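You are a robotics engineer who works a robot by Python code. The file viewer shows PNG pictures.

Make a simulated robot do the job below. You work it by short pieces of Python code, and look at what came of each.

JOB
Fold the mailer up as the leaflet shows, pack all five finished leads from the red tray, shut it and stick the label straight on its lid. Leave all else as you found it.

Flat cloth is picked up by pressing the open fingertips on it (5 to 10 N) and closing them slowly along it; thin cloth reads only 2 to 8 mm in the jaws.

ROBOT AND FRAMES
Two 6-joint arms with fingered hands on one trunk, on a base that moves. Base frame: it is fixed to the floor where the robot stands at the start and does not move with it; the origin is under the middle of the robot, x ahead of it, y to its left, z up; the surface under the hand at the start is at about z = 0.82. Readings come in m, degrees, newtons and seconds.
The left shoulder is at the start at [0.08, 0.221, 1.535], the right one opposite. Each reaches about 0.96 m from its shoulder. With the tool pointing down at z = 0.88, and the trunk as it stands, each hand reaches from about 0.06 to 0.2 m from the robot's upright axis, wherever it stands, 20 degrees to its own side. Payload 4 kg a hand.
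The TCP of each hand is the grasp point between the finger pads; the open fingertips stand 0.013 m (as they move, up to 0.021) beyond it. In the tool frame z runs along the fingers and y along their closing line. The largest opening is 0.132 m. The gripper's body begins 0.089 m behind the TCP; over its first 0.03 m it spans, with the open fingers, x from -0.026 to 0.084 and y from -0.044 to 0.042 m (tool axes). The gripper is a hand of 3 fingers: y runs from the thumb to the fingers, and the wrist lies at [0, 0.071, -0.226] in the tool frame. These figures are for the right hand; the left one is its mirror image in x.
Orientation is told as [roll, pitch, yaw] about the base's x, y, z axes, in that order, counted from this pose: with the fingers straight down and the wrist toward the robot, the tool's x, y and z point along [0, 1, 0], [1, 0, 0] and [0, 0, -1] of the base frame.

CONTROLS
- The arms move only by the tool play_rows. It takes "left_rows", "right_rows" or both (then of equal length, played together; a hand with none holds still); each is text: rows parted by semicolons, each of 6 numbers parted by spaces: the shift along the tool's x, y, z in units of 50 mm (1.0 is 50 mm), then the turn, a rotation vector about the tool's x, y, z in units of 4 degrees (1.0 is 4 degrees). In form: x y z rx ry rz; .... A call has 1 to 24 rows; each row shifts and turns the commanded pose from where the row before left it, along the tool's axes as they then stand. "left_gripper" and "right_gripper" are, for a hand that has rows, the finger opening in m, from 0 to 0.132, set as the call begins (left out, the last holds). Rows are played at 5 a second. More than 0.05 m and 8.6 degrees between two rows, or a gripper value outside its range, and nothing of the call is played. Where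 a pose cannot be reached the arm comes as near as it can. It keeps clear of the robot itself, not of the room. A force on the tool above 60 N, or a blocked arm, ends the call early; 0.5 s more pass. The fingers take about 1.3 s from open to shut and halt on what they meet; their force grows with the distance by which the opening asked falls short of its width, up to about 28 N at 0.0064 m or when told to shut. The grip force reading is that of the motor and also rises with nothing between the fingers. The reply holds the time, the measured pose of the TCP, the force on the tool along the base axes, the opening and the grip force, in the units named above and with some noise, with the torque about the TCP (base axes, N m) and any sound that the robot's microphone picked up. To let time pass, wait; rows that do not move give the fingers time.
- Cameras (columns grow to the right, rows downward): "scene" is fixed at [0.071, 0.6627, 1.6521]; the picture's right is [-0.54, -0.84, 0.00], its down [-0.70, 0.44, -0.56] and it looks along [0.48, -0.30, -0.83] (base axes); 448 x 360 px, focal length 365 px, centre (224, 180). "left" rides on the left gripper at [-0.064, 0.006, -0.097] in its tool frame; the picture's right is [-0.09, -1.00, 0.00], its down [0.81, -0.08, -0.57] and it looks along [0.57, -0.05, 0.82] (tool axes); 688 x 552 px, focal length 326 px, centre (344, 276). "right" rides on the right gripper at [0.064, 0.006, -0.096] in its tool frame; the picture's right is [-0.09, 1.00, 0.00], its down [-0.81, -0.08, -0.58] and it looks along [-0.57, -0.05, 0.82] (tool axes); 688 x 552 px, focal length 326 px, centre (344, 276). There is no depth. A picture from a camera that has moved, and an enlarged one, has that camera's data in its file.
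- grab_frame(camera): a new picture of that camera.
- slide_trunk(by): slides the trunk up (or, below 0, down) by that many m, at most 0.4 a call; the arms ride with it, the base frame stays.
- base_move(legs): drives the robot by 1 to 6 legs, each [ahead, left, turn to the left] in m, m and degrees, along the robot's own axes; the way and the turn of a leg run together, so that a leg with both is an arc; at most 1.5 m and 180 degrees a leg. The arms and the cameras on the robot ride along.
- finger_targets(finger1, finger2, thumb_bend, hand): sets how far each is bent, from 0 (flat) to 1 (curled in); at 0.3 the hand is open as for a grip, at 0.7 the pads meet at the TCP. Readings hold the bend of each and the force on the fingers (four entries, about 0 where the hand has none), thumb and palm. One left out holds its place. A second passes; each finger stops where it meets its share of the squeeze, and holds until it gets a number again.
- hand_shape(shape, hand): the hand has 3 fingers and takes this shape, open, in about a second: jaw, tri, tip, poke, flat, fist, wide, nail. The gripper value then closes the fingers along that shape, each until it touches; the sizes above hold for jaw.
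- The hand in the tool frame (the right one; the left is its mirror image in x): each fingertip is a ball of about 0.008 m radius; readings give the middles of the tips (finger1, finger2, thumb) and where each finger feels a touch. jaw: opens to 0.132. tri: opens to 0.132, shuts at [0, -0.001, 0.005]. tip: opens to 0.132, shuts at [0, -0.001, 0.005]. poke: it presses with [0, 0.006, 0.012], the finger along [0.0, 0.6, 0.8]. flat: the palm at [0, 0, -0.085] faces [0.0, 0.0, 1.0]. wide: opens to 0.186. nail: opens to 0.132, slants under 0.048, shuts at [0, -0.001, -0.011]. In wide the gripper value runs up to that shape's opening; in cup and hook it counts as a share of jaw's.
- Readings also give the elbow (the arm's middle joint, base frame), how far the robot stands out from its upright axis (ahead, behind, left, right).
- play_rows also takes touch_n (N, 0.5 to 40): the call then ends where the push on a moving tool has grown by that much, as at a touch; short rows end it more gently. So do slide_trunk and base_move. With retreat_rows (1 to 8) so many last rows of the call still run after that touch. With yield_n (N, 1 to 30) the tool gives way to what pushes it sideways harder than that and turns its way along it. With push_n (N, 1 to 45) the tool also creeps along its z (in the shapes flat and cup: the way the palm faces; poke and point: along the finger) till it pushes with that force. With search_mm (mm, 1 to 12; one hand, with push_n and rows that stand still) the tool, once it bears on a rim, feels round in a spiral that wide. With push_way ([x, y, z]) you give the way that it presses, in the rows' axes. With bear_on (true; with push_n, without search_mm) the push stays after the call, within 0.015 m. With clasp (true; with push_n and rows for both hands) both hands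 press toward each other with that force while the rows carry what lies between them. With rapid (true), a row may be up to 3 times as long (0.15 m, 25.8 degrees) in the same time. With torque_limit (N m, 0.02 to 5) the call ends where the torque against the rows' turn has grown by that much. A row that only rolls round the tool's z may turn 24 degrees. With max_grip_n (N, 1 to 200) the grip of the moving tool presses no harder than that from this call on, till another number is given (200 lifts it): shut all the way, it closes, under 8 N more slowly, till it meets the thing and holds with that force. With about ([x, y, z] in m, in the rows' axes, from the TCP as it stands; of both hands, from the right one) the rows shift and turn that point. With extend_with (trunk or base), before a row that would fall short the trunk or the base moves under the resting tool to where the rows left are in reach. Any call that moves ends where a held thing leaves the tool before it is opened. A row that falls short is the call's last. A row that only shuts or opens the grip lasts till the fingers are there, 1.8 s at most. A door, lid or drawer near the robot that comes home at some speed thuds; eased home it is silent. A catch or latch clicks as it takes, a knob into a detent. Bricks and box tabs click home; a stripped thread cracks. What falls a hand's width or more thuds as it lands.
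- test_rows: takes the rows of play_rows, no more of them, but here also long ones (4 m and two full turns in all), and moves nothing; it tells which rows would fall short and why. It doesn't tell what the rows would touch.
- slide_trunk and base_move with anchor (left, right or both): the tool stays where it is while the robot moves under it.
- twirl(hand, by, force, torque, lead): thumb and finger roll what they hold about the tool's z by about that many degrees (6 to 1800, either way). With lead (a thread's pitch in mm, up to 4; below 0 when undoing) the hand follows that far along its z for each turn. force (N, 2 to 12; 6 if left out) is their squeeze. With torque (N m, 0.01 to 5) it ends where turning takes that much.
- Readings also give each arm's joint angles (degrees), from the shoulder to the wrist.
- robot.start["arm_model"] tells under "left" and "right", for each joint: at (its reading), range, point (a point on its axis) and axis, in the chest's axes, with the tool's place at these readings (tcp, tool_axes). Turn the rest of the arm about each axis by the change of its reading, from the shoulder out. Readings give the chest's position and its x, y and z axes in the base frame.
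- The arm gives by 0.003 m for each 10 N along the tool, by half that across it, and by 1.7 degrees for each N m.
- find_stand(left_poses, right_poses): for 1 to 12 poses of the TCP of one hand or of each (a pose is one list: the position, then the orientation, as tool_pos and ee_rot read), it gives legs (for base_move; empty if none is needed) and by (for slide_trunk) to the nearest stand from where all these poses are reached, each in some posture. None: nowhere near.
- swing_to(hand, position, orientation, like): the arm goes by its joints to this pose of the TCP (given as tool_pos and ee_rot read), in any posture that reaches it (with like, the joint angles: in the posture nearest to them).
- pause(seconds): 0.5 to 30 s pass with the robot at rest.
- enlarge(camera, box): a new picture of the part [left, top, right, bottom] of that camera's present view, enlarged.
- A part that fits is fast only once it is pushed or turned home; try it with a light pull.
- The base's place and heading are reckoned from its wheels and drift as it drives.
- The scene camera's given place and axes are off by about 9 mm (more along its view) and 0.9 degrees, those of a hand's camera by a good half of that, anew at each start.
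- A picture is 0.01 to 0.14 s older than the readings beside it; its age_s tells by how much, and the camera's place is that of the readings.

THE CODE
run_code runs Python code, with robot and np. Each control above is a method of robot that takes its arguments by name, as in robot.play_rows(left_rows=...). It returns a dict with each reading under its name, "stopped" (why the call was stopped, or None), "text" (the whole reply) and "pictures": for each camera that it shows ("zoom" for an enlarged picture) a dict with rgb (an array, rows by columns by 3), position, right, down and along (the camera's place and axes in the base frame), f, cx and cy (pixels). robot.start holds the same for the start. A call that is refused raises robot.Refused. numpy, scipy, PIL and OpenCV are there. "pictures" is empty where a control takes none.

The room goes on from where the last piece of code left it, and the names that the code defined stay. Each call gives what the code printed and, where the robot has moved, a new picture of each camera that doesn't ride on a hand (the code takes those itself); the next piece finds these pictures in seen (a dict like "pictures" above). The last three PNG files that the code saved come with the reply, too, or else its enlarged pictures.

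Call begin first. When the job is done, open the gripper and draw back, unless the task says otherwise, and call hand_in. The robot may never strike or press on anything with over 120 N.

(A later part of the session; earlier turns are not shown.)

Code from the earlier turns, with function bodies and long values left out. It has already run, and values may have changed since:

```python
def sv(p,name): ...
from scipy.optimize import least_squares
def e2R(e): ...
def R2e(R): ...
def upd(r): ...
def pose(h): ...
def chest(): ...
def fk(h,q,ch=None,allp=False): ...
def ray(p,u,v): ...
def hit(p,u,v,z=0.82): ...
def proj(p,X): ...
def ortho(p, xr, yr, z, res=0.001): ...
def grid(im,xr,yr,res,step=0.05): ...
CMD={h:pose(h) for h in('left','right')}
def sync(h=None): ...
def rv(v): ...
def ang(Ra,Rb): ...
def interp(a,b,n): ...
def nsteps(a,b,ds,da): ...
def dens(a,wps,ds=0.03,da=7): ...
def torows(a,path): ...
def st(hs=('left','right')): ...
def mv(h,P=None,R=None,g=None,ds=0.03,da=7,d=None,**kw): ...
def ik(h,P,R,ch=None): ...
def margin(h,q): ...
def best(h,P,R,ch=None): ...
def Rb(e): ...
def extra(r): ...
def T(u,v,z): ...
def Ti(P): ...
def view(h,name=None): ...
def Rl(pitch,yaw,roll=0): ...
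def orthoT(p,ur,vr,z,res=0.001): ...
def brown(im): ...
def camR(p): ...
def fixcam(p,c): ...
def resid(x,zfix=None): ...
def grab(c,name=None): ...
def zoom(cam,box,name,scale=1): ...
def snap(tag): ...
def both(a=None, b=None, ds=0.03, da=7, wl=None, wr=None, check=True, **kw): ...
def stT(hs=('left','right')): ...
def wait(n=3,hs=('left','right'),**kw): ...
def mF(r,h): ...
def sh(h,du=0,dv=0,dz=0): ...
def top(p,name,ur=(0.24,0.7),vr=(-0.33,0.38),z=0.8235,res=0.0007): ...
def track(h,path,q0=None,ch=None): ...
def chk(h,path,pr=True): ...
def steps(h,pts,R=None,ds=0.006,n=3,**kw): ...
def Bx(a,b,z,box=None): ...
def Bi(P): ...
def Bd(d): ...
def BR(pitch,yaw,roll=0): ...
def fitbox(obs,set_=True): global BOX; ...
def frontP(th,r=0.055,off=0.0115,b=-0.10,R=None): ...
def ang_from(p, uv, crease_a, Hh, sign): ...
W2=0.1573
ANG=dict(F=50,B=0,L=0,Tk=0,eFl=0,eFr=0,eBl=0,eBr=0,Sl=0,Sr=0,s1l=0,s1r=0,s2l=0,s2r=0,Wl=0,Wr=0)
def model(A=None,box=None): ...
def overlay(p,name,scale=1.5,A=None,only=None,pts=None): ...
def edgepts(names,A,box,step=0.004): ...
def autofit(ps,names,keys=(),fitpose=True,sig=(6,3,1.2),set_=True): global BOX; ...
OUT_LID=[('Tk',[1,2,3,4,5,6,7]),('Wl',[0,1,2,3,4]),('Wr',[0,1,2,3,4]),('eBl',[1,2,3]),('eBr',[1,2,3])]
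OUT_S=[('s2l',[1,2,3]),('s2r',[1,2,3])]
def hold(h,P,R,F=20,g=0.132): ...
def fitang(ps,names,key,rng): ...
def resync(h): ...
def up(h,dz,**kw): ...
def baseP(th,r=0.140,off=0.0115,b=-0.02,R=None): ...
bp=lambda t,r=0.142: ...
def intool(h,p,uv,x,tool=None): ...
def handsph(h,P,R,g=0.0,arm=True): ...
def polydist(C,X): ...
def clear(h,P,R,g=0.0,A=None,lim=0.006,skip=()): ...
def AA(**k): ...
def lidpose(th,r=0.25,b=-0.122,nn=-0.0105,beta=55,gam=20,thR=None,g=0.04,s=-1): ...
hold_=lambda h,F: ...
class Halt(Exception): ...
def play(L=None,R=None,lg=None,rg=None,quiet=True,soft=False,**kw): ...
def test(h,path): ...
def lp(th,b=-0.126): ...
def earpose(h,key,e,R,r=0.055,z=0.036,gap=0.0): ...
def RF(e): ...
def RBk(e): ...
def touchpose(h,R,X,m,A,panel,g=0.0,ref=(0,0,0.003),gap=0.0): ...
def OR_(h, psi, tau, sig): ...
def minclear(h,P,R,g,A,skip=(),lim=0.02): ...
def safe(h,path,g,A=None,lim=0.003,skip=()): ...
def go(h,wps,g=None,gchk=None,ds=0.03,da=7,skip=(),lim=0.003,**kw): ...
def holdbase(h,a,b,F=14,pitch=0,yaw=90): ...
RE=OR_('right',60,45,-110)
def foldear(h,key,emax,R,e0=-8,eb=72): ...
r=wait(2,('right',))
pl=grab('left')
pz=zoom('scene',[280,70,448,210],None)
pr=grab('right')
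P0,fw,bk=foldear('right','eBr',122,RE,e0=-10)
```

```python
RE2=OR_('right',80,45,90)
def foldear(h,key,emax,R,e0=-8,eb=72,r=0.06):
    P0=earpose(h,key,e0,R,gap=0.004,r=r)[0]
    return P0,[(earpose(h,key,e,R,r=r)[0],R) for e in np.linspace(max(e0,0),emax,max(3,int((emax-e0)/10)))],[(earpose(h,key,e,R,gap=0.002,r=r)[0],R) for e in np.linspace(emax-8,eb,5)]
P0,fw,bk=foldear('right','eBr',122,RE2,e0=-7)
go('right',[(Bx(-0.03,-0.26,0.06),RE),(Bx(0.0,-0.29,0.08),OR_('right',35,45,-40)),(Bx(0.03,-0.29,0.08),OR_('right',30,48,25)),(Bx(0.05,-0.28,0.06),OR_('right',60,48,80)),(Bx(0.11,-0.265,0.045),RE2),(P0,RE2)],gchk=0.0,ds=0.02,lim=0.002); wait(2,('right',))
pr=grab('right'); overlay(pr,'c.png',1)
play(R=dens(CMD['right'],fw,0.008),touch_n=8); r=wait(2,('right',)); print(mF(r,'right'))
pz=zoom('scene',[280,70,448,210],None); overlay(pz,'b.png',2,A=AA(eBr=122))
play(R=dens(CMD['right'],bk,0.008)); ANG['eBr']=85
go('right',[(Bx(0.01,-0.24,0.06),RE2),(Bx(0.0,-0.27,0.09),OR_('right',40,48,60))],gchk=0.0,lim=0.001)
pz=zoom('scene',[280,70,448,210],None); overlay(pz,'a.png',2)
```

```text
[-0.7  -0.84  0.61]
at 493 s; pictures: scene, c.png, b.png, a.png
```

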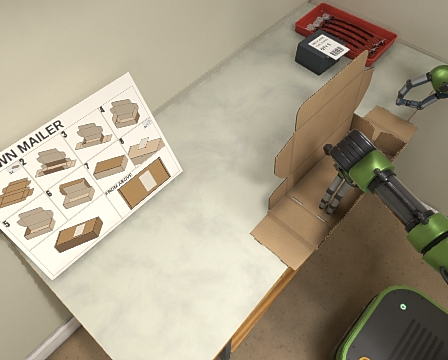

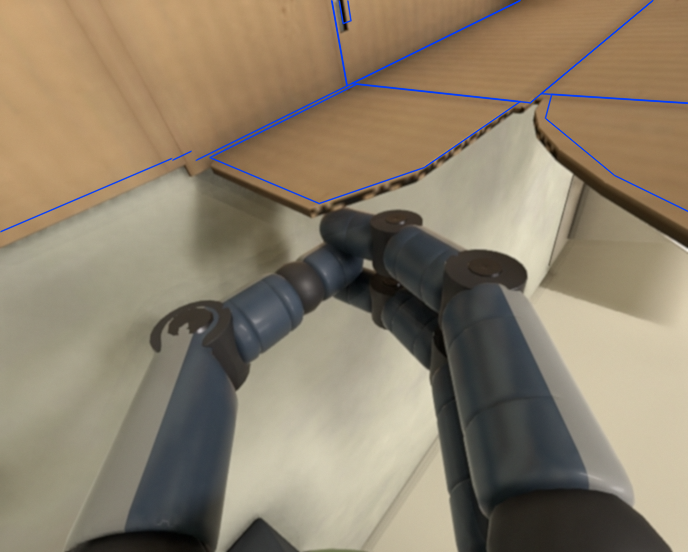

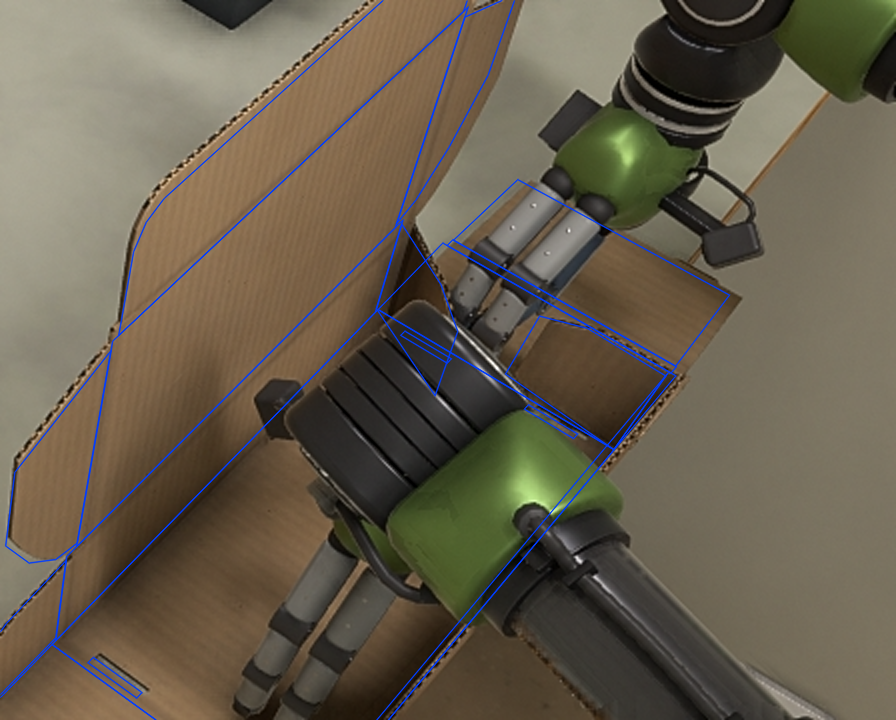

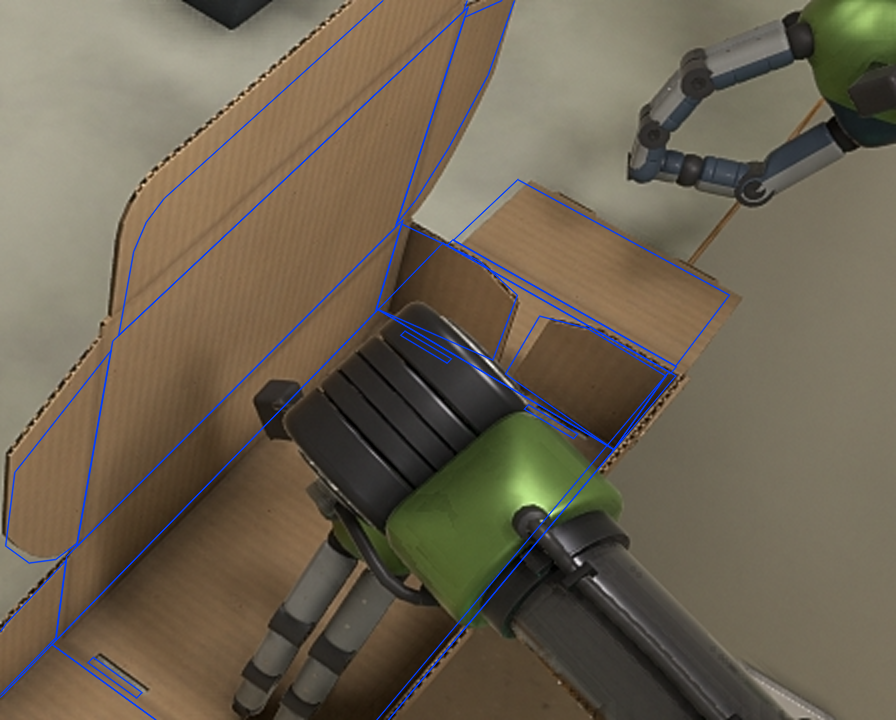

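```python
_hs=handsph
def handsph(h,P,R,g=0.0,arm=True):
    C,rad,names=_hs(h,P,R,g,arm); s=1 if h=='right' else -1
    return np.vstack([C,P+R@np.array([-s*.043,0.005,-.148])]),np.append(rad,0.022),names+['boxx']
up('left',0.10)
go('left',[(Bx(-0.03,0.2,0.13),BR(15,90)),(Bx(-0.01,0.28,0.15),BR(35,90,-15))])
go('right',[(Bx(-0.01,-0.27,0.14),OR_('right',20,40,10)),(Bx(-0.01,-0.24,0.15),BR(30,-90,10))],g=0.132); wait(4)
pl=grab('left'); pr=grab('right'); pz=zoom('scene',[200,20,448,290],None)
EARS=lambda ks:[(k,[1,2,3]) for k in ks]
OUT_LID=[('Tk',[1,2,3,4,5,6,7]),('Wl',[0,1,2,3,4]),('Wr',[0,1,2,3,4])]
autofit([pz,pl,pr],OUT_LID+OUT_S+EARS(['eBl']),keys=('B','L')); overlay(pl,'a.png',1.5); overlay(pr,'b.png',1.5)
```

```text
Traceback (most recent call last):
  File "code62", line 8, in <module>
    go('right',[(Bx(-0.01,-0.27,0.14),OR_('right',20,40,10)),(Bx(-0.01,-0.24,0.15),BR(30,-90,10))],g=0.132); wait(4)
    ~~^^^^^^^^^^^^^^^^^^^^^^^^^^^^^^^^^^^^^^^^^^^^^^^^^^^^^^^^^^^^^^^^^^^^^^^^^^^^^^^^^^^^^^^^^^^^^^^^^^^^^
  File "code57", line 6, in go
    path=dens(CMD[h],wps,ds,da); safe(h,path,gchk if gchk is not None else (g if g is not None else S[h+'_finger_gap']),skip=skip,lim=lim)
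                                 ~~~~^^^^^^^^^^^^^^^^^^^^^^^^^^^^^^^^^^^^^^^^^^^^^^^^^^^^^^^^^^^^^^^^^^^^^^^^^^^^^^^^^^^^^^^^^^^^^^^^^^^^^
  File "code57", line 4, in safe
    if m<2 or bad: raise Halt('unsafe %s margin %.1f %s'%(h,m,bad[:5]))
                   ^^^^^^^^^^^^^^^^^^^^^^^^^^^^^^^^^^^^^^^^^^^^^^^^^^^^
Halt: unsafe right margin -1.0 []
at 501 s; pictures: scene
```

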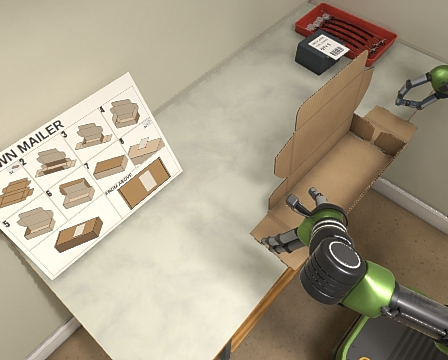

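```python
go('right',[(Bx(-0.01,-0.27,0.11),OR_('right',15,45,10)),(Bx(-0.01,-0.24,0.15),BR(30,-90,10))],g=0.132); wait(4)
pl=grab('left'); pr=grab('right'); pz=zoom('scene',[200,20,448,290],None)
EARS=lambda ks:[(k,[1,2,3]) for k in ks]
OUT_LID=[('Tk',[1,2,3,4,5,6,7]),('Wl',[0,1,2,3,4]),('Wr',[0,1,2,3,4])]
autofit([pz,pl,pr],OUT_LID+OUT_S+EARS(['eBl']),keys=('B','L')); overlay(pl,'a.png',1.5); overlay(pr,'b.png',1.5)
```

```text
fit [ 0.3971 -0.0213  0.2213] {'B': np.float64(83.1), 'L': np.float64(1.1)} 15.18
at 508 s; pictures: scene, a.png, b.png
```

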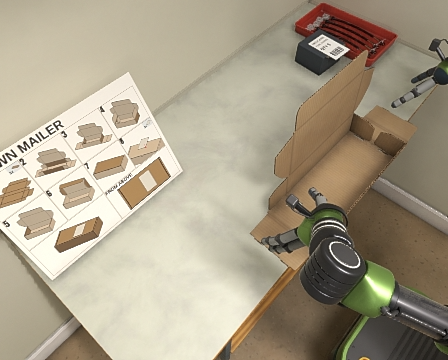

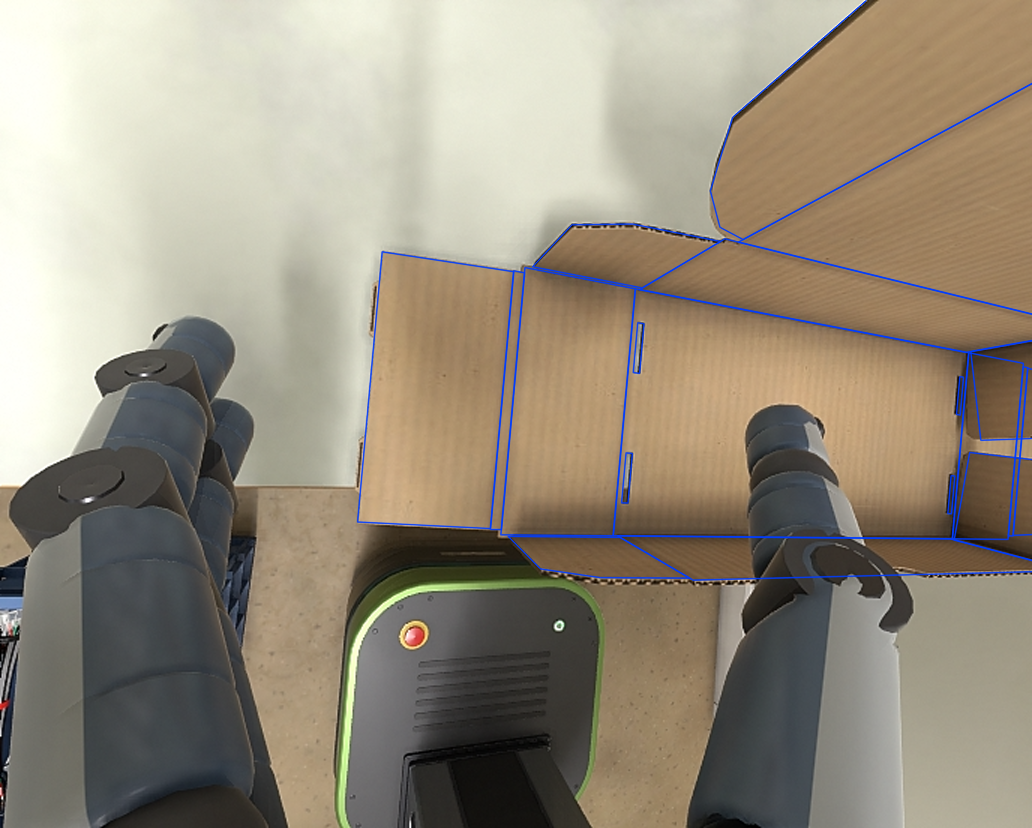

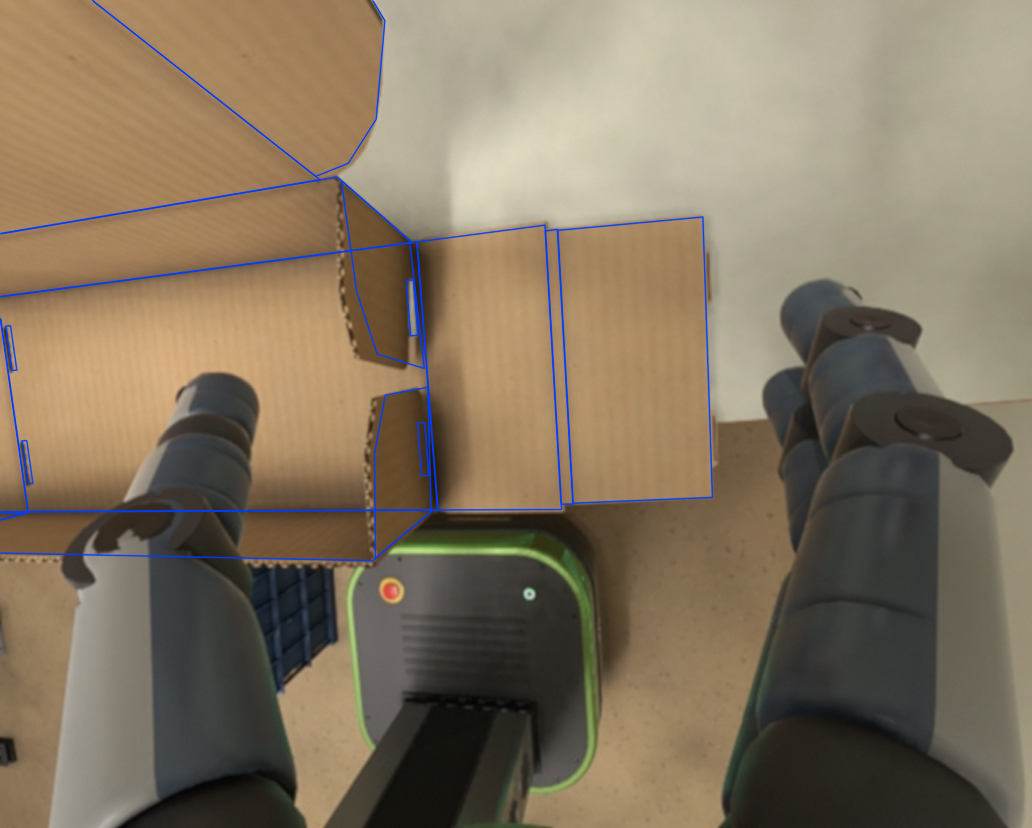

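```python
ANG['eFr']=89; ANG['eBr']=92
go('right',[(Bx(-0.035,-0.16,0.125),BR(12,-90))])
holdbase('right',-0.03,-0.03,F=16)
wait(7,('left',),lg=0.0)
RE=OR_('left',60,45,-110)
P0,fw,bk=foldear('left','eFl',119,RE,r=0.055)
go('left',[(Bx(-0.08,0.28,0.13),OR_('left',40,40,-60)),(P0+Bd([-0.012,0.03,0.04]),RE),(P0,RE)],gchk=0.0); wait(2,('left',))
play(L=dens(CMD['left'],fw,0.008),touch_n=8); r=wait(2,('left',)); print(mF(r,'left'))
play(L=dens(CMD['left'],bk,0.008)); ANG['eFl']=86
RE2=OR_('left',80,45,90)
P0,fw,bk=foldear('left','eBl',117,RE2,e0=-7)
go('left',[(Bx(-0.03,0.26,0.06),RE),(Bx(0.0,0.29,0.08),OR_('left',35,45,-40)),(Bx(0.03,0.29,0.08),OR_('left',30,48,25)),(Bx(0.05,0.28,0.06),OR_('left',60,48,80)),(Bx(0.11,0.265,0.045),RE2),(P0,RE2)],gchk=0.0,ds=0.02,lim=0.002); wait(2,('left',))
play(L=dens(CMD['left'],fw,0.008),touch_n=8); r=wait(2,('left',)); print(mF(r,'left'))
play(L=dens(CMD['left'],bk,0.008)); ANG['eBl']=86
go('left',[(Bx(0.01,0.24,0.06),RE2),(Bx(0.0,0.27,0.09),OR_('left',40,48,60)),(Bx(-0.01,0.27,0.11),OR_('left',15,45,10)),(Bx(-0.01,0.24,0.15),BR(30,90,-10))],gchk=0.0,lim=0.001)
wait(6,('left',),lg=0.132)
pl=grab('left'); overlay(pl,'a.png',1.5); pz=zoom('scene',[200,20,448,290],None); overlay(pz,'b.png',2)
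```

```text
STOPPED stopped in row 7 (right hand): the force on the tool changed by as much as was asked; the commanded pose now lies on the row's line, as far along as the tool got False
  right T [ 0.3691 -0.0513  0.8334] F [-2.2  0.2 14.8] gap 0.1317 gf 0.0 q [-10, 9, 0, 80, 39, -83, 97]
[-0.08  0.88 -0.07]
[-0.22  1.19 -0.08]
at 571 s; pictures: scene, a.png, b.png
```

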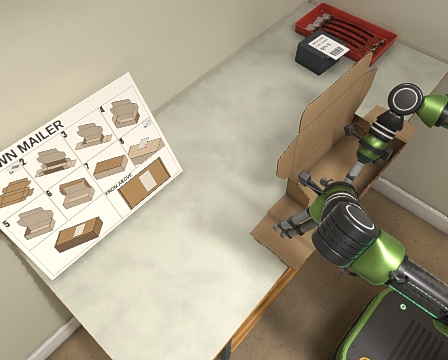

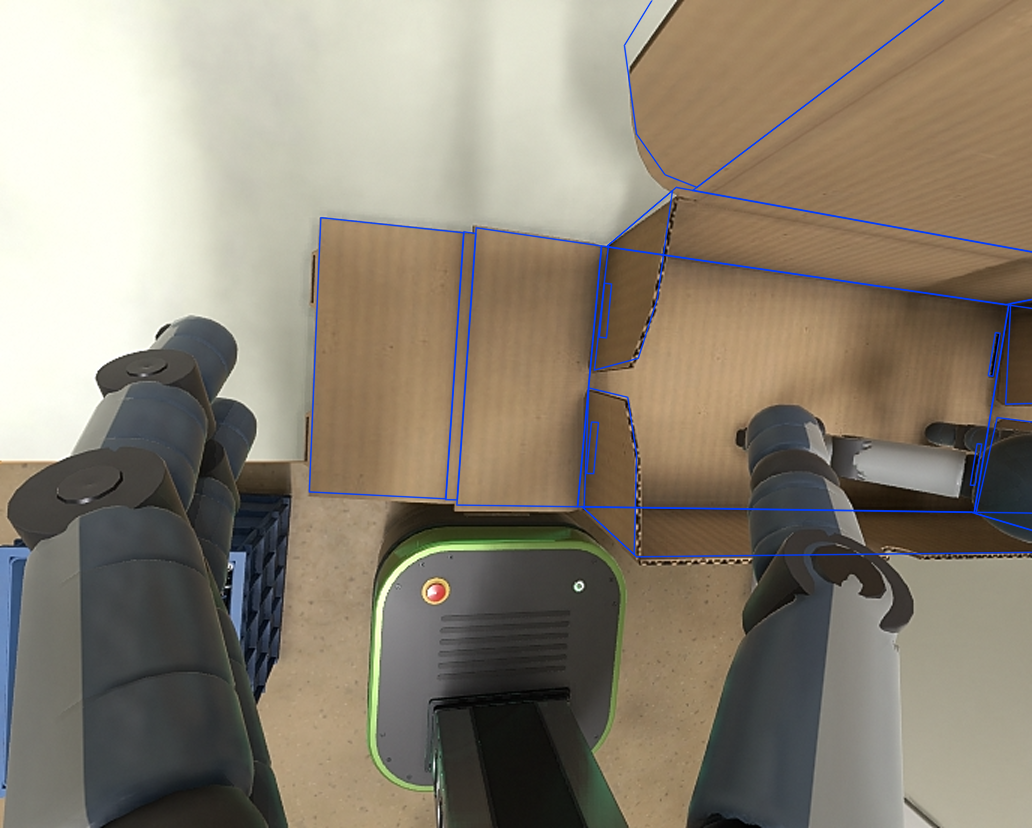

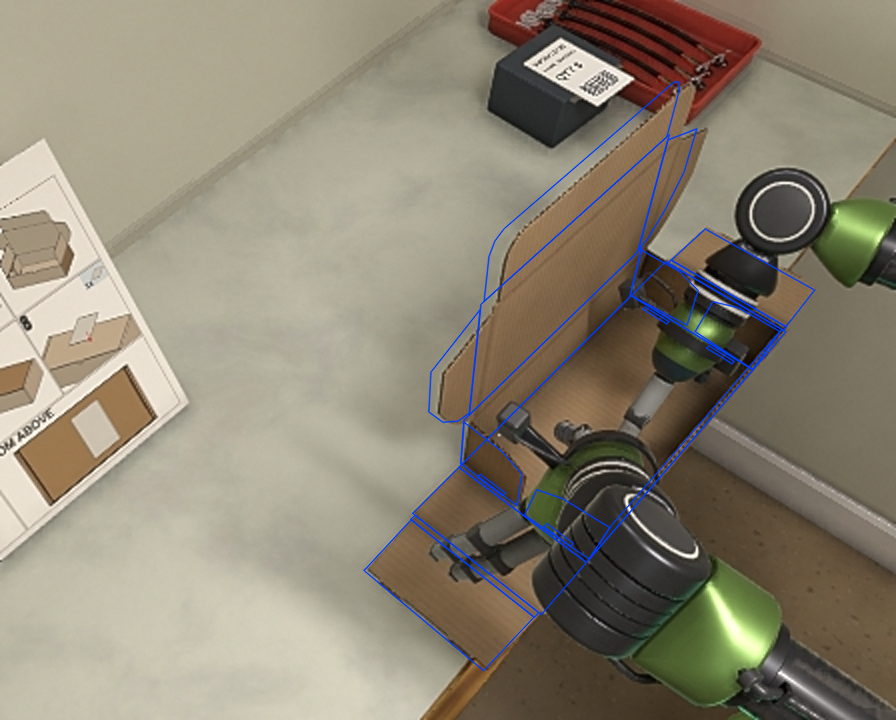

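```python
ANG['B']=86; ANG['L']=0.5; BOX=np.array([0.3962,-0.0213,0.3])
def sideA(k,Sa,phi): return AA(**{'S'+k:Sa,'s1'+k:phi/2,'s2'+k:phi/2})
def sidepose(h,Sa,phi,R,a,r,inner,gap=0.0):
    k=h[0]; s=1 if k=='l' else -1; A=sideA(k,Sa,phi); pn=('s2' if inner else 'S')+k; M=model(A)['_'+pn]
    b0=W2+(0.079 if inner else 0); X=Bx(*(M@np.array([a,s*(b0+r),0.0015,1]))[:3]); m=Bd(M[:3,:3]@[0,0,-1.])
    P,nm,c=touchpose(h,R,X,m,A,pn,gap=gap); return P,R,nm,Bi(c),A,pn
def show(h,P,R,nm,c,A,pn,tag=''):
    q,m=best(h,P,R); print(tag,Bi(P).round(3),nm,c.round(3),None if q is None else q.round(),clear(h,P,R,0,A,lim=0.007,skip=(pn,))[:3])
def RA(h,Sa): return OR_(h,np.interp(Sa,[0,20,90],[0,5,45]),np.interp(Sa,[0,90],[52,52]),np.interp(Sa,[0,20,90],[0,0,50]))
for Sa in(0,10,20,35,50,70,90):
    show('left',*sidepose('left',Sa,0,RA('left',Sa),np.interp(Sa,[20,60],[-0.071,-0.04]),0.06,False),tag=Sa)
for psi,tau,sig in((50,50,60),(60,45,90),(60,35,90),(45,35,-60),(60,35,-90)):
    print(psi,tau,sig)
    for phi in(0,45,90,130):
        show('left',*sidepose('left',90,phi,OR_('left',psi,tau,sig),-0.02,0.05,True),tag=phi)
```

```text
0 [-0.073  0.217 -0.027] fmid [-0.082  0.238 -0.005] [  5. -19.   0.  86.  72. -47.  21.] [(-1, 's1l', 'fmid'), (-1, 's2l', 'fmid'), (1, 's1l', 'ftip')]
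10 [-0.073  0.221 -0.009] fmid [-0.075  0.238  0.008] [  8. -19.   0.  90.  69. -53.  23.] [(-3, 's1l', 'fmid'), (-3, 's2l', 'fmid'), (-2, 's1l', 'ftip')]
20 [-0.073  0.221  0.004] ttip [-0.086  0.204  0.013] [ 10. -20.   0.  92.  67. -58.  23.] [(-2, 's2l', 'fmid'), (-1, 's1l', 'fmid'), (-1, 's2l', 'ftip')]
35 [-0.062  0.222  0.016] ttip [-0.086  0.203  0.026] [ 13. -15.   0.  93.  57. -73.  17.] [(-2, 's2l', 'fprox'), (-1, 's2l', 'fmid'), (7, 's1l', 'fmid')]
50 [-0.05   0.216  0.033] ttip [-0.078  0.203  0.039] [ 13. -11.   0.  94.  49. -84.   9.] [(2, 's2l', 'fprox'), (6, 's1l', 'ftip'), (7, 's2l', 'fmid')]
70 [-0.042  0.198  0.053] ftip [-0.036  0.188  0.059] [ 11.  -7.   0.  95.  39. -95.  -4.] [(2, 's1l', 'ftip'), (4, 's2l', 'ftip'), (6, 's2l', 'fmid')]
90 [-0.042  0.179  0.063] ftip [-0.041  0.167  0.068] [   7.   -4.    0.   96.   30. -100.  -21.] [(0, 'eFl', 'ftip'), (1, 's1l', 'ftip'), (4, 's2l', 'ftip')]
50 50 60
0 [-0.021  0.18   0.132] ftip [-0.023  0.167  0.135] [   5.    1.    0.  103.   23. -112.  -26.] []
45 [-0.021  0.131  0.127] ftip [-0.023  0.119  0.13 ] [  -2.    1.    0.  103.   24. -108.  -20.] []
90 [-0.021  0.104  0.095] tprox [-0.071  0.132  0.093] [  -6.    1.    0.   98.   23. -102.  -19.] [(7, 'F', 'tprox')]
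130 [-0.021  0.094  0.071] tprox [-0.071  0.121  0.07 ] [ -7.   1.   0.  94.  23. -97. -19.] [(-7, 'F', 'tprox'), (-4, 'F', 'ttip')]
60 45 90
0 [-0.021  0.178  0.133] fmid [-0.03   0.169  0.154] [   1.    2.    0.  105.    5. -105.  -59.] []
45 [-0.021  0.132  0.128] ftip [-0.029  0.122  0.127] [  -6.    3.    0.  105.    4. -104.  -53.] []
90 [-0.021  0.105  0.094] tprox [-0.049  0.153  0.093] [-10.   2.   0.  99.   4. -98. -50.] [(0, 's1l', 'tprox'), (2, 's1l', 'ttip'), (5, 'Sl', 'tprox')]
130 [-0.021  0.085  0.082] tprox [-0.049  0.134  0.081] [-13.   3.   0.  96.   4. -96. -47.] [(3, 's1l', 'tprox'), (5, 's1l', 'ttip')]
60 35 90
0 [-0.021  0.181  0.133] fmid [-0.028  0.169  0.153] [  -4.    6.    0.  104.   -5. -113.  -58.] []
45 [-0.021  0.132  0.129] ftip [-0.029  0.122  0.126] [ -10.    7.    0.  102.   -4. -112.  -51.] []
90 [-0.021  0.104  0.093] ttip [-0.021  0.104  0.088] [ -14.    6.    0.   96.   -4. -106.  -47.] []
130 [-0.021  0.09   0.076] tprox [-0.049  0.139  0.085] [ -16.    7.    0.   93.   -4. -104.  -45.] [(0, 's1l', 'tprox'), (2, 's1l', 'ttip'), (7, 'Sl', 'tprox')]
45 35 -60
0 [-0.021  0.178  0.133] ttip [-0.024  0.168  0.154] [ 10.  -5.   0. 103.  70. -79.  85.] []
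45 [-0.021  0.132  0.129] ftip [-0.031  0.128  0.121] [  3.  -6.   0. 104.  68. -71.  88.] []
90 [-0.021  0.104  0.097] ftip [-0.031  0.1    0.088] [ -2.  -6.   0.  98.  69. -65.  84.] []
130 [-0.021  0.098  0.066] fprox [-0.054  0.137  0.082] [ -3.  -5.   0.  93.  71. -63.  79.] [(0, 's1l', 'fprox'), (1, 's1l', 'fmid'), (6, 'Sl', 'fprox')]
60 35 -90
0 [-0.021  0.174  0.133] ftip [-0.031  0.167  0.128] [ 11.  -4.   0. 101.  72. -74. 103.] []
45 [-0.021  0.132  0.128] ftip [-0.031  0.125  0.124] [  4.  -4.   0. 101.  71. -67. 104.] []
90 [-0.021  0.104  0.093] ftip [-0.01   0.109  0.088] [ -0.  -4.   0.  95.  72. -61. 100.] []
130 [-0.021  0.095  0.07 ] fprox [-0.035  0.144  0.087] [ -2.  -4.   0.  91.  74. -59.  96.] [(0, 's1l', 'fprox'), (1, 's1l', 'fmid'), (5, 'Sl', 'fprox')]
at 571 s; pictures: none, as the robot has not moved
```

```python
def RA(h,Sa): return OR_(h,np.interp(Sa,[0,20,90],[0,5,40]),52,np.interp(Sa,[0,20,90],[0,0,10]))
def phaseA(h,a0):
    out=[]
    for Sa in(-3,5,12,20,28,36,45,55,65,75,83,90):
        x=sidepose(h,Sa,0,RA(h,Sa),np.interp(Sa,[24,60],[a0,-0.04]),np.interp(Sa,[30,70],[0.047,0.052]),False); out.append(x)
        print(Sa,Bi(x[0]).round(3),x[2],x[3].round(3),[c for c in clear(h,x[0],x[1],0,x[4],lim=0.008,skip=(x[5],)) if c[1][0]!='s'][:3])
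    return [(x[0],x[1]) for x in out]
wait(7,('left',),lg=0.0)
pa=phaseA('left',-0.076)
P0,R0_=pa[0]
go('left',[(Bx(-0.11,0.23,0.10),OR_('left',0,42,0)),(P0+Bd([-0.04,0,0.03]),R0_),(P0+Bd([-0.035,0,-0.004]),R0_),(P0+Bd([0,0,-0.004]),R0_)],gchk=0.0,ds=0.02,lim=0.002); wait(2,('left',))
for p in pa:
    r=mv('left',*p,ds=0.007,da=4,touch_n=10); 
    if r['stopped']: break
    if len(p) and p is pa[3] or p is pa[6] or p is pa[9] or p is pa[10] or p is pa[11]: r=wait(2,('left',)); print(mF(r,'left'))
ANG['Sl']=90; ANG['eFl']=90; ANG['eBl']=90
pz=zoom('scene',[220,100,400,280],None); overlay(pz,'a.png',2); pl=grab('left'); overlay(pl,'b.png',1); pr=grab('right'); overlay(pr,'c.png',1)
```

```text
-3 [-0.078  0.203 -0.03 ] fmid [-0.081  0.22  -0.012] []
5 [-0.078  0.207 -0.02 ] fmid [-0.08   0.224 -0.003] []
12 [-0.078  0.209 -0.012] fmid [-0.086  0.23   0.009] []
20 [-0.078  0.209 -0.002] fmid [-0.079  0.227  0.015] []
28 [-0.074  0.209  0.007] fmid [-0.079  0.23   0.029] []
36 [-0.066  0.212  0.01 ] ttip [-0.082  0.197  0.018] []
45 [-0.057  0.215  0.015] ttip [-0.081  0.198  0.027] [(4, 'table', 'ttip')]
55 [-0.047  0.216  0.024] ttip [-0.086  0.194  0.042] [(3, 'table', 'ftip')]
65 [-0.042  0.21   0.036] ttip [-0.083  0.192  0.053] []
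75 [-0.042  0.197  0.047] ttip [-0.078  0.185  0.06 ] []
83 [-0.042  0.186  0.052] ttip [-0.078  0.177  0.065] []
90 [-0.042  0.175  0.055] ttip [-0.079  0.169  0.068] [(1, 'eFl', 'ftip'), (3, 'F', 'ttip'), (3, 'eFl', 'ttip')]
[-1.52 -1.1  -1.9 ]
[-2.98 -0.97 -2.74]
[-1.69  1.41 -0.83]
[-0.29  1.42 -1.44]
[-0.46  1.47  0.04]
at 596 s; pictures: scene, a.png, b.png, c.png
```

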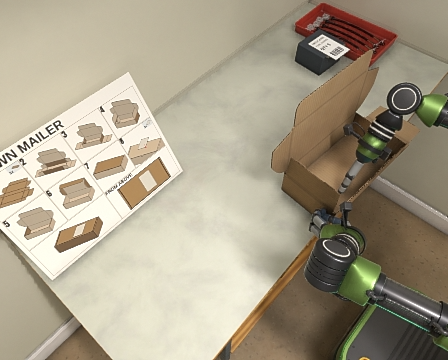

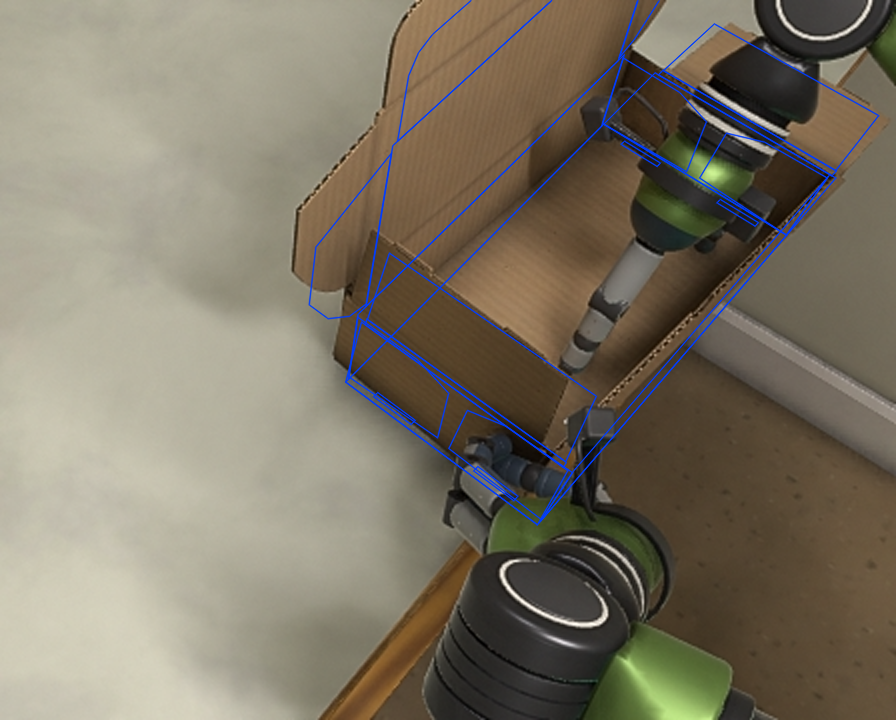

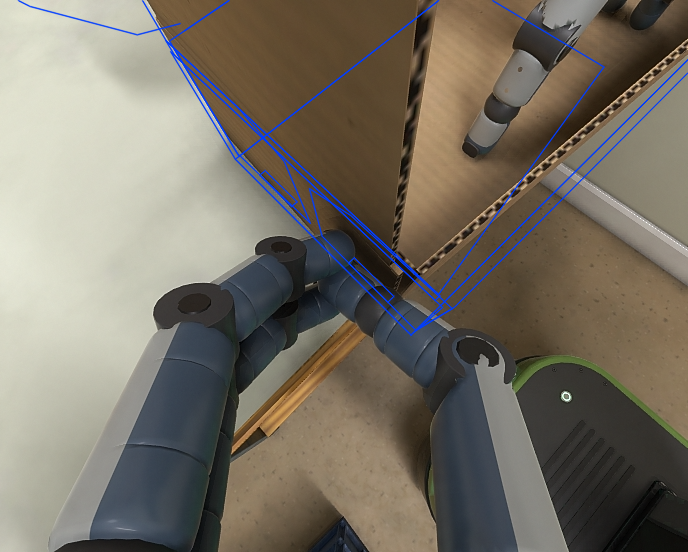

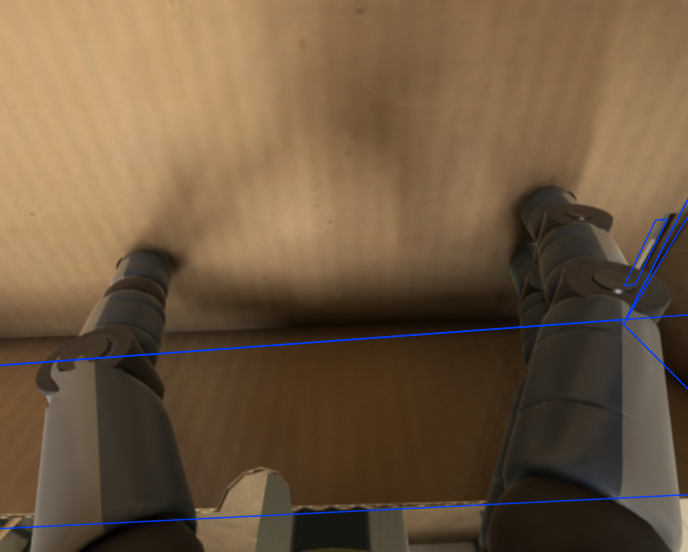

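```python
BOX=np.array([0.401,-0.022,-3.0])
mv('left',d=Bd([-0.015,0.07,0.01]),ds=0.008)
ANG['Sl']=58
go('left',[(Bx(-0.07,0.30,0.14),BR(35,90,-20))],gchk=0.0); wait(6,('left',),lg=0.132)
pl=grab('left'); pr=grab('right'); pz=zoom('scene',[200,20,448,290],None)
autofit([pz,pl],OUT_LID+[('s2r',[1,2,3]),('F',[2])],keys=('B','F')); autofit([pz,pl],[('s2l',[1,2,3]),('Sl',[1,3])],keys=('Sl','s1l'),fitpose=False); overlay(pl,'a.png',1.5); overlay(pz,'b.png',2); overlay(pr,'c.png',1)
```

```text
fit [ 0.4046 -0.0288 -3.1045] {'B': np.float64(84.8), 'F': np.float64(86.6)} 12.35
fit [ 0.4046 -0.0288 -3.1045] {'Sl': np.float64(60.4), 's1l': np.float64(4.5)} 2.62
at 604 s; pictures: scene, a.png, b.png, c.png
```

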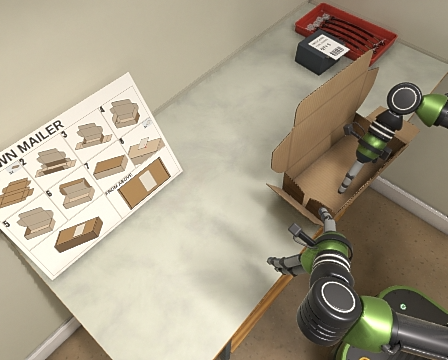

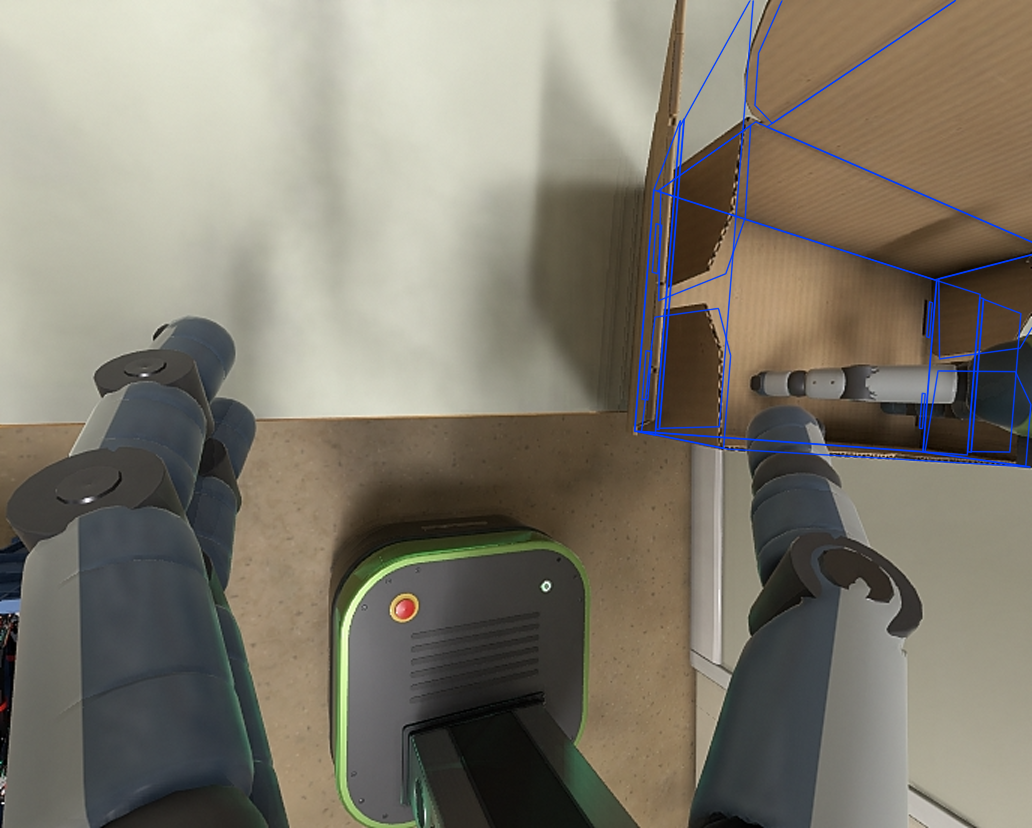

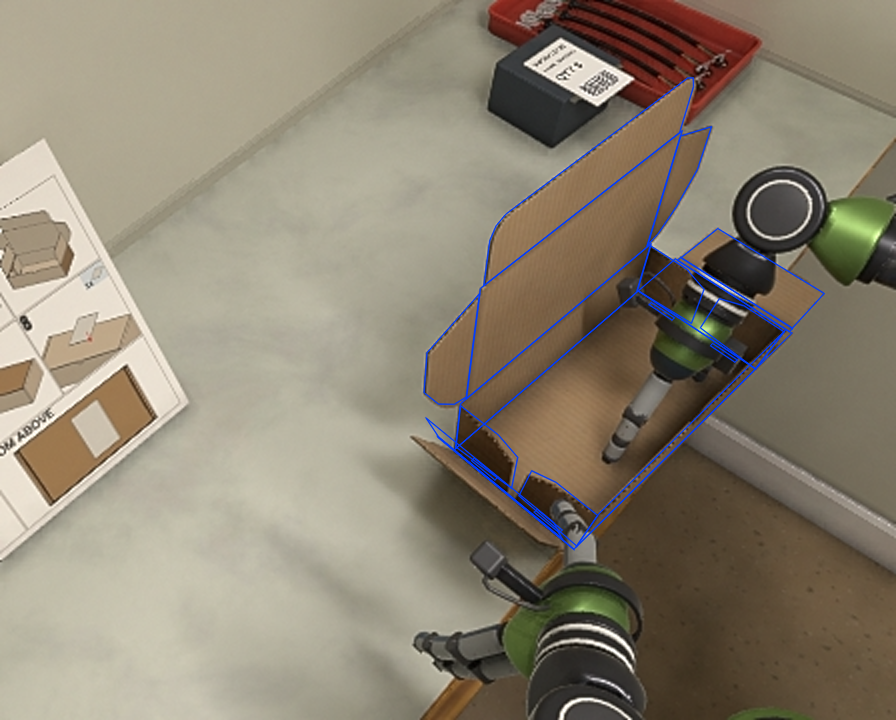

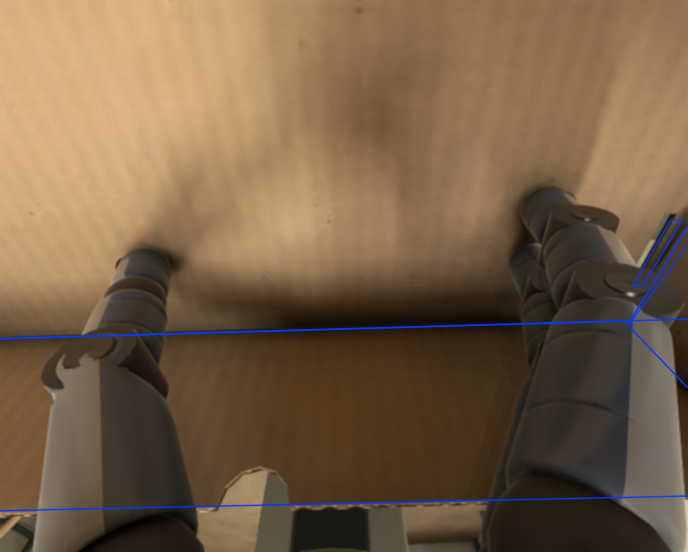

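```python
def fitpts(obs,keys=(),fitpose=True):
    # obs: (picture, panel, vertex index or None for centre, pixel)
    global BOX
    n=3 if fitpose else 0
    def f(x):
        A=AA(**dict(zip(keys,x[n:]))); m=model(A,x[:3] if fitpose else BOX)
        return np.concatenate([proj(p,m[pn].mean(0) if i is None else m[pn][i])-np.array(uv) for p,pn,i,uv in obs])
    x0=np.array((list(BOX) if fitpose else [])+[ANG[k] for k in keys],float)
    s=least_squares(f,x0,x_scale=[.001,.001,.3][:n]+[1]*len(keys)); print(s.x,np.round(s.fun,1))
    if fitpose: BOX=s.x[:3]
    ANG.update(zip(keys,s.x[n:]))
ANG['s1l']=0; ANG['Sl']=55
fitpts([(pl,'slotr1',None,(925/1.5,317/1.5)),(pl,'F',2,(720/1.5,450/1.5)),(pl,'B',2,(749/1.5,119/1.5)),(pl,'eFl',2,(703/1.5,309/1.5)),(pl,'eBl',2,(712/1.5,268/1.5)),(pz,'s2l',2,(413/2,437/2)),(pz,'Wr',4,(711/2,127/2)),(pz,'s2r',3,(823/2,291/2)),(pr,'slotr-1',1,(672,214))],keys=('B','F','eFl','eBl','Sl'))
overlay(pl,'a.png',1.5)
def RB1(h,phi): return OR_(h,np.interp(phi,[0,125],[55,45]),np.interp(phi,[30,125],[38,14]),-55)
for Sa,phi in((55,0),(75,5),(90,10),(90,45),(90,70),(90,90),(90,110),(90,128)):
    show('left',*sidepose('left',Sa,phi,RB1('left',phi),-0.01,0.052,True),tag=(Sa,phi))
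print(Bi(pose('right')[0]))
```

```text
[ 0.4269 -0.0291 -0.4812 95.2331 72.4264 70.2475 92.9116 56.1115] [  3.6 -20.4   5.1   1.8   0.9  -2.3  -0.1  -0.2  -0.2   1.5  -6.   -4.4   0.5   1.5 -13.2  -7.9  -0.2  10.8]
(55, 0) [-0.011  0.268  0.087] ttip [-0.026  0.255  0.131] [ 22.  12.   0.  75.  73. -99.  63.] []
(75, 5) [-0.011  0.21   0.128] ttip [-0.018  0.201  0.148] [ 15.   8.   0.  87.  74. -94.  72.] []
(90, 10) [-0.011  0.162  0.136] ttip [-0.015  0.155  0.149] [  8.   6.   0.  91.  73. -88.  76.] []
(90, 45) [-0.011  0.13   0.13 ] ftip [-0.021  0.128  0.121] [  2.   5.   0.  93.  69. -81.  82.] []
(90, 70) [-0.011  0.111  0.114] ftip [-0.021  0.109  0.106] [ -3.   6.   0.  92.  61. -78.  88.] []
(90, 90) [-0.011  0.102  0.096] ftip [-0.021  0.1    0.088] [ -6.   7.   0.  90.  56. -75.  92.] []
(90, 110) [-0.011  0.099  0.075] ftip [-0.022  0.098  0.069] [ -8.   8.   0.  87.  52. -74.  96.] [(4, 'L', 'cam'), (5, 'Wl', 'cam')]
(90, 128) [-0.011  0.102  0.059] fmid [-0.004  0.124  0.069] [ -9.  10.   0.  83.  49. -73.  98.] [(1, 'L', 'cam'), (3, 'Wl', 'cam'), (7, 's1l', 'fmid')]
[-0.0554 -0.0222  0.0136]
at 604 s; pictures: a.png
```

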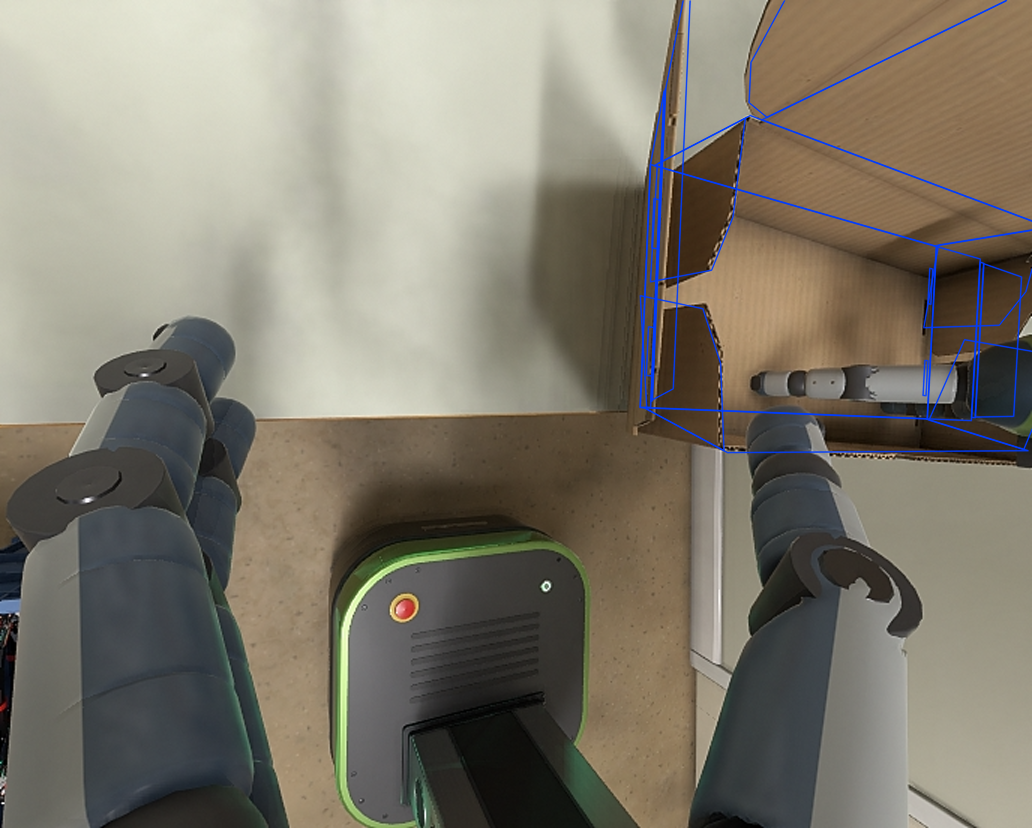

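```python
BOX=np.array([0.4046,-0.025,-3.1]); ANG.update(B=85,F=87,eFl=87,eBl=87,Sl=55)
fitpts([(pl,'slotr1',None,(925/1.5,317/1.5)),(pl,'F',2,(720/1.5,450/1.5)),(pl,'B',2,(749/1.5,119/1.5)),(pl,'eFl',2,(703/1.5,309/1.5)),(pl,'eBl',2,(712/1.5,268/1.5)),(pz,'s2l',2,(413/2,437/2)),(pz,'Wr',4,(711/2,127/2)),(pz,'s2r',3,(823/2,291/2)),(pr,'slotr-1',0,(669,214))],keys=('B','F','eFl','eBl','Sl'))
overlay(pl,'a.png',1.5); overlay(pr,'b.png',1)
print(Bi(pose('right')[0]))
```

```text
[ 0.4066 -0.0263 -2.7404 85.2622 84.7113 81.9105 84.6438 56.1217] [ 2.  -0.6  2.6  1.1  1.5  0.1  0.  -1.1 -0.3  0.8 -1.2 -0.9 -1.3  0.1 -1.4  0.8 -1.3 -0.2]
[-0.0341 -0.0262  0.0136]
at 604 s; pictures: a.png, b.png
```

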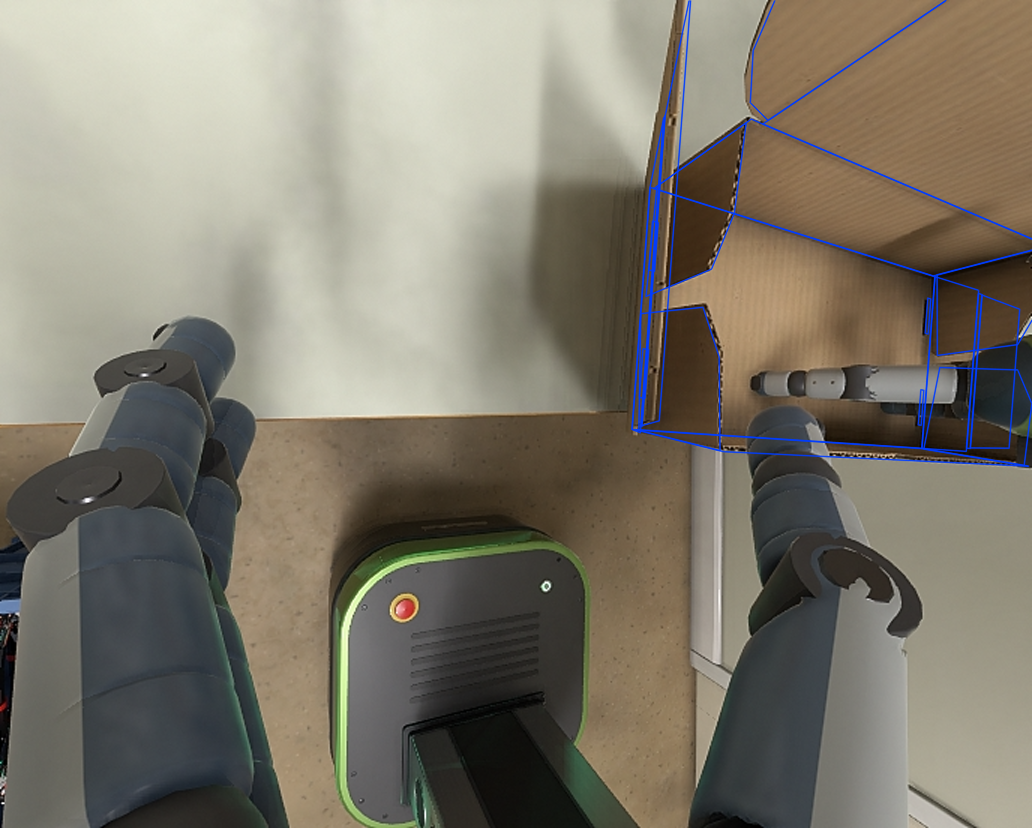

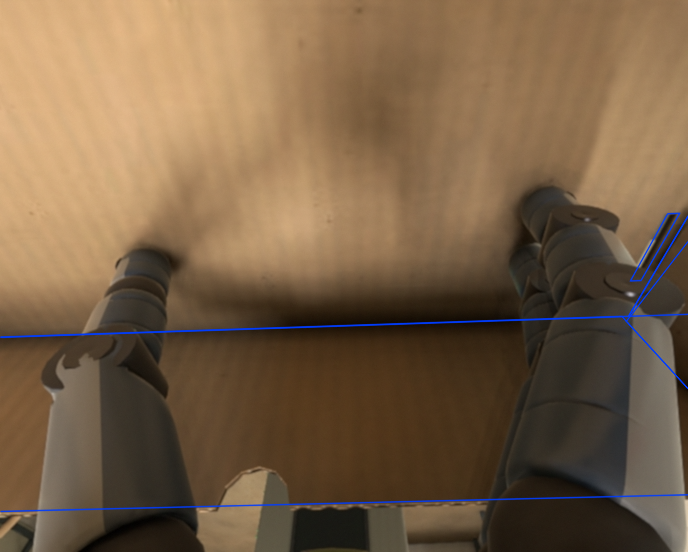

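```python
up('right',0.01)
go('right',[(Bx(-0.024,-0.05,0.024),BR(0,-90))],ds=0.01,lim=0.001); hold_('right',25)
def planB1(h,a=-0.018):
    out=[]
    for Sa,phi,gap in((ANG['S'+h[0]],0,0.012),(60,0,0),(70,3,0),(80,6,0),(90,10,0),(90,25,0),(90,40,0),(90,55,0),(90,70,0),(90,85,0),(90,100,0),(90,113,0),(90,126,0)):
        x=sidepose(h,Sa,phi,RB1(h,phi),a,0.052,True,gap=gap); out.append((x[0],x[1]))
        c=[c for c in clear(h,x[0],x[1],0,x[4],lim=0.005,skip=(x[5],)) if c[1][0]!='s']
        if c: print(Sa,phi,c)
    return out
wait(7,('left',),lg=0.0)
pb=planB1('left')
go('left',[(pb[0][0]+Bd([-0.02,0.03,0.02]),pb[0][1]),pb[0]],gchk=0.0)
for i,p in enumerate(pb[1:]):
    r=mv('left',*p,ds=0.007,da=4,touch_n=10)
    if r['stopped']: break
    if i in(3,5,7,9,10,11): r=wait(2,('left',)); print(i,mF(r,'left'))
    if i==6: pz=zoom('scene',[230,110,380,260],None); overlay(pz,'c.png',2,A=sideA('l',90,70))
pz=zoom('scene',[230,110,380,260],None); overlay(pz,'a.png',2,A=sideA('l',90,126)); pl=grab('left'); overlay(pl,'b.png',1,A=sideA('l',90,126))
```

```text
STOPPED stopped in row 7 (right hand): the force on the tool changed by as much as was asked; the commanded pose now lies on the row's line, as far along as the tool got False
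  right T [ 0.3819 -0.0761  0.8332] F [-4.2 -0.9 24.7] gap 0.1313 gf 0.0 q [-6, 10, 0, 79, 40, -83, 96]
3 [0.38 0.27 0.07]
5 [0.07 2.53 0.9 ]
7 [0.66 1.46 1.1 ]
9 [0.24 0.64 1.42]
10 [-0.17 -0.12  1.9 ]
11 [-0.26 -0.3   3.19]
at 641 s; pictures: scene, c.png, a.png, b.png
```

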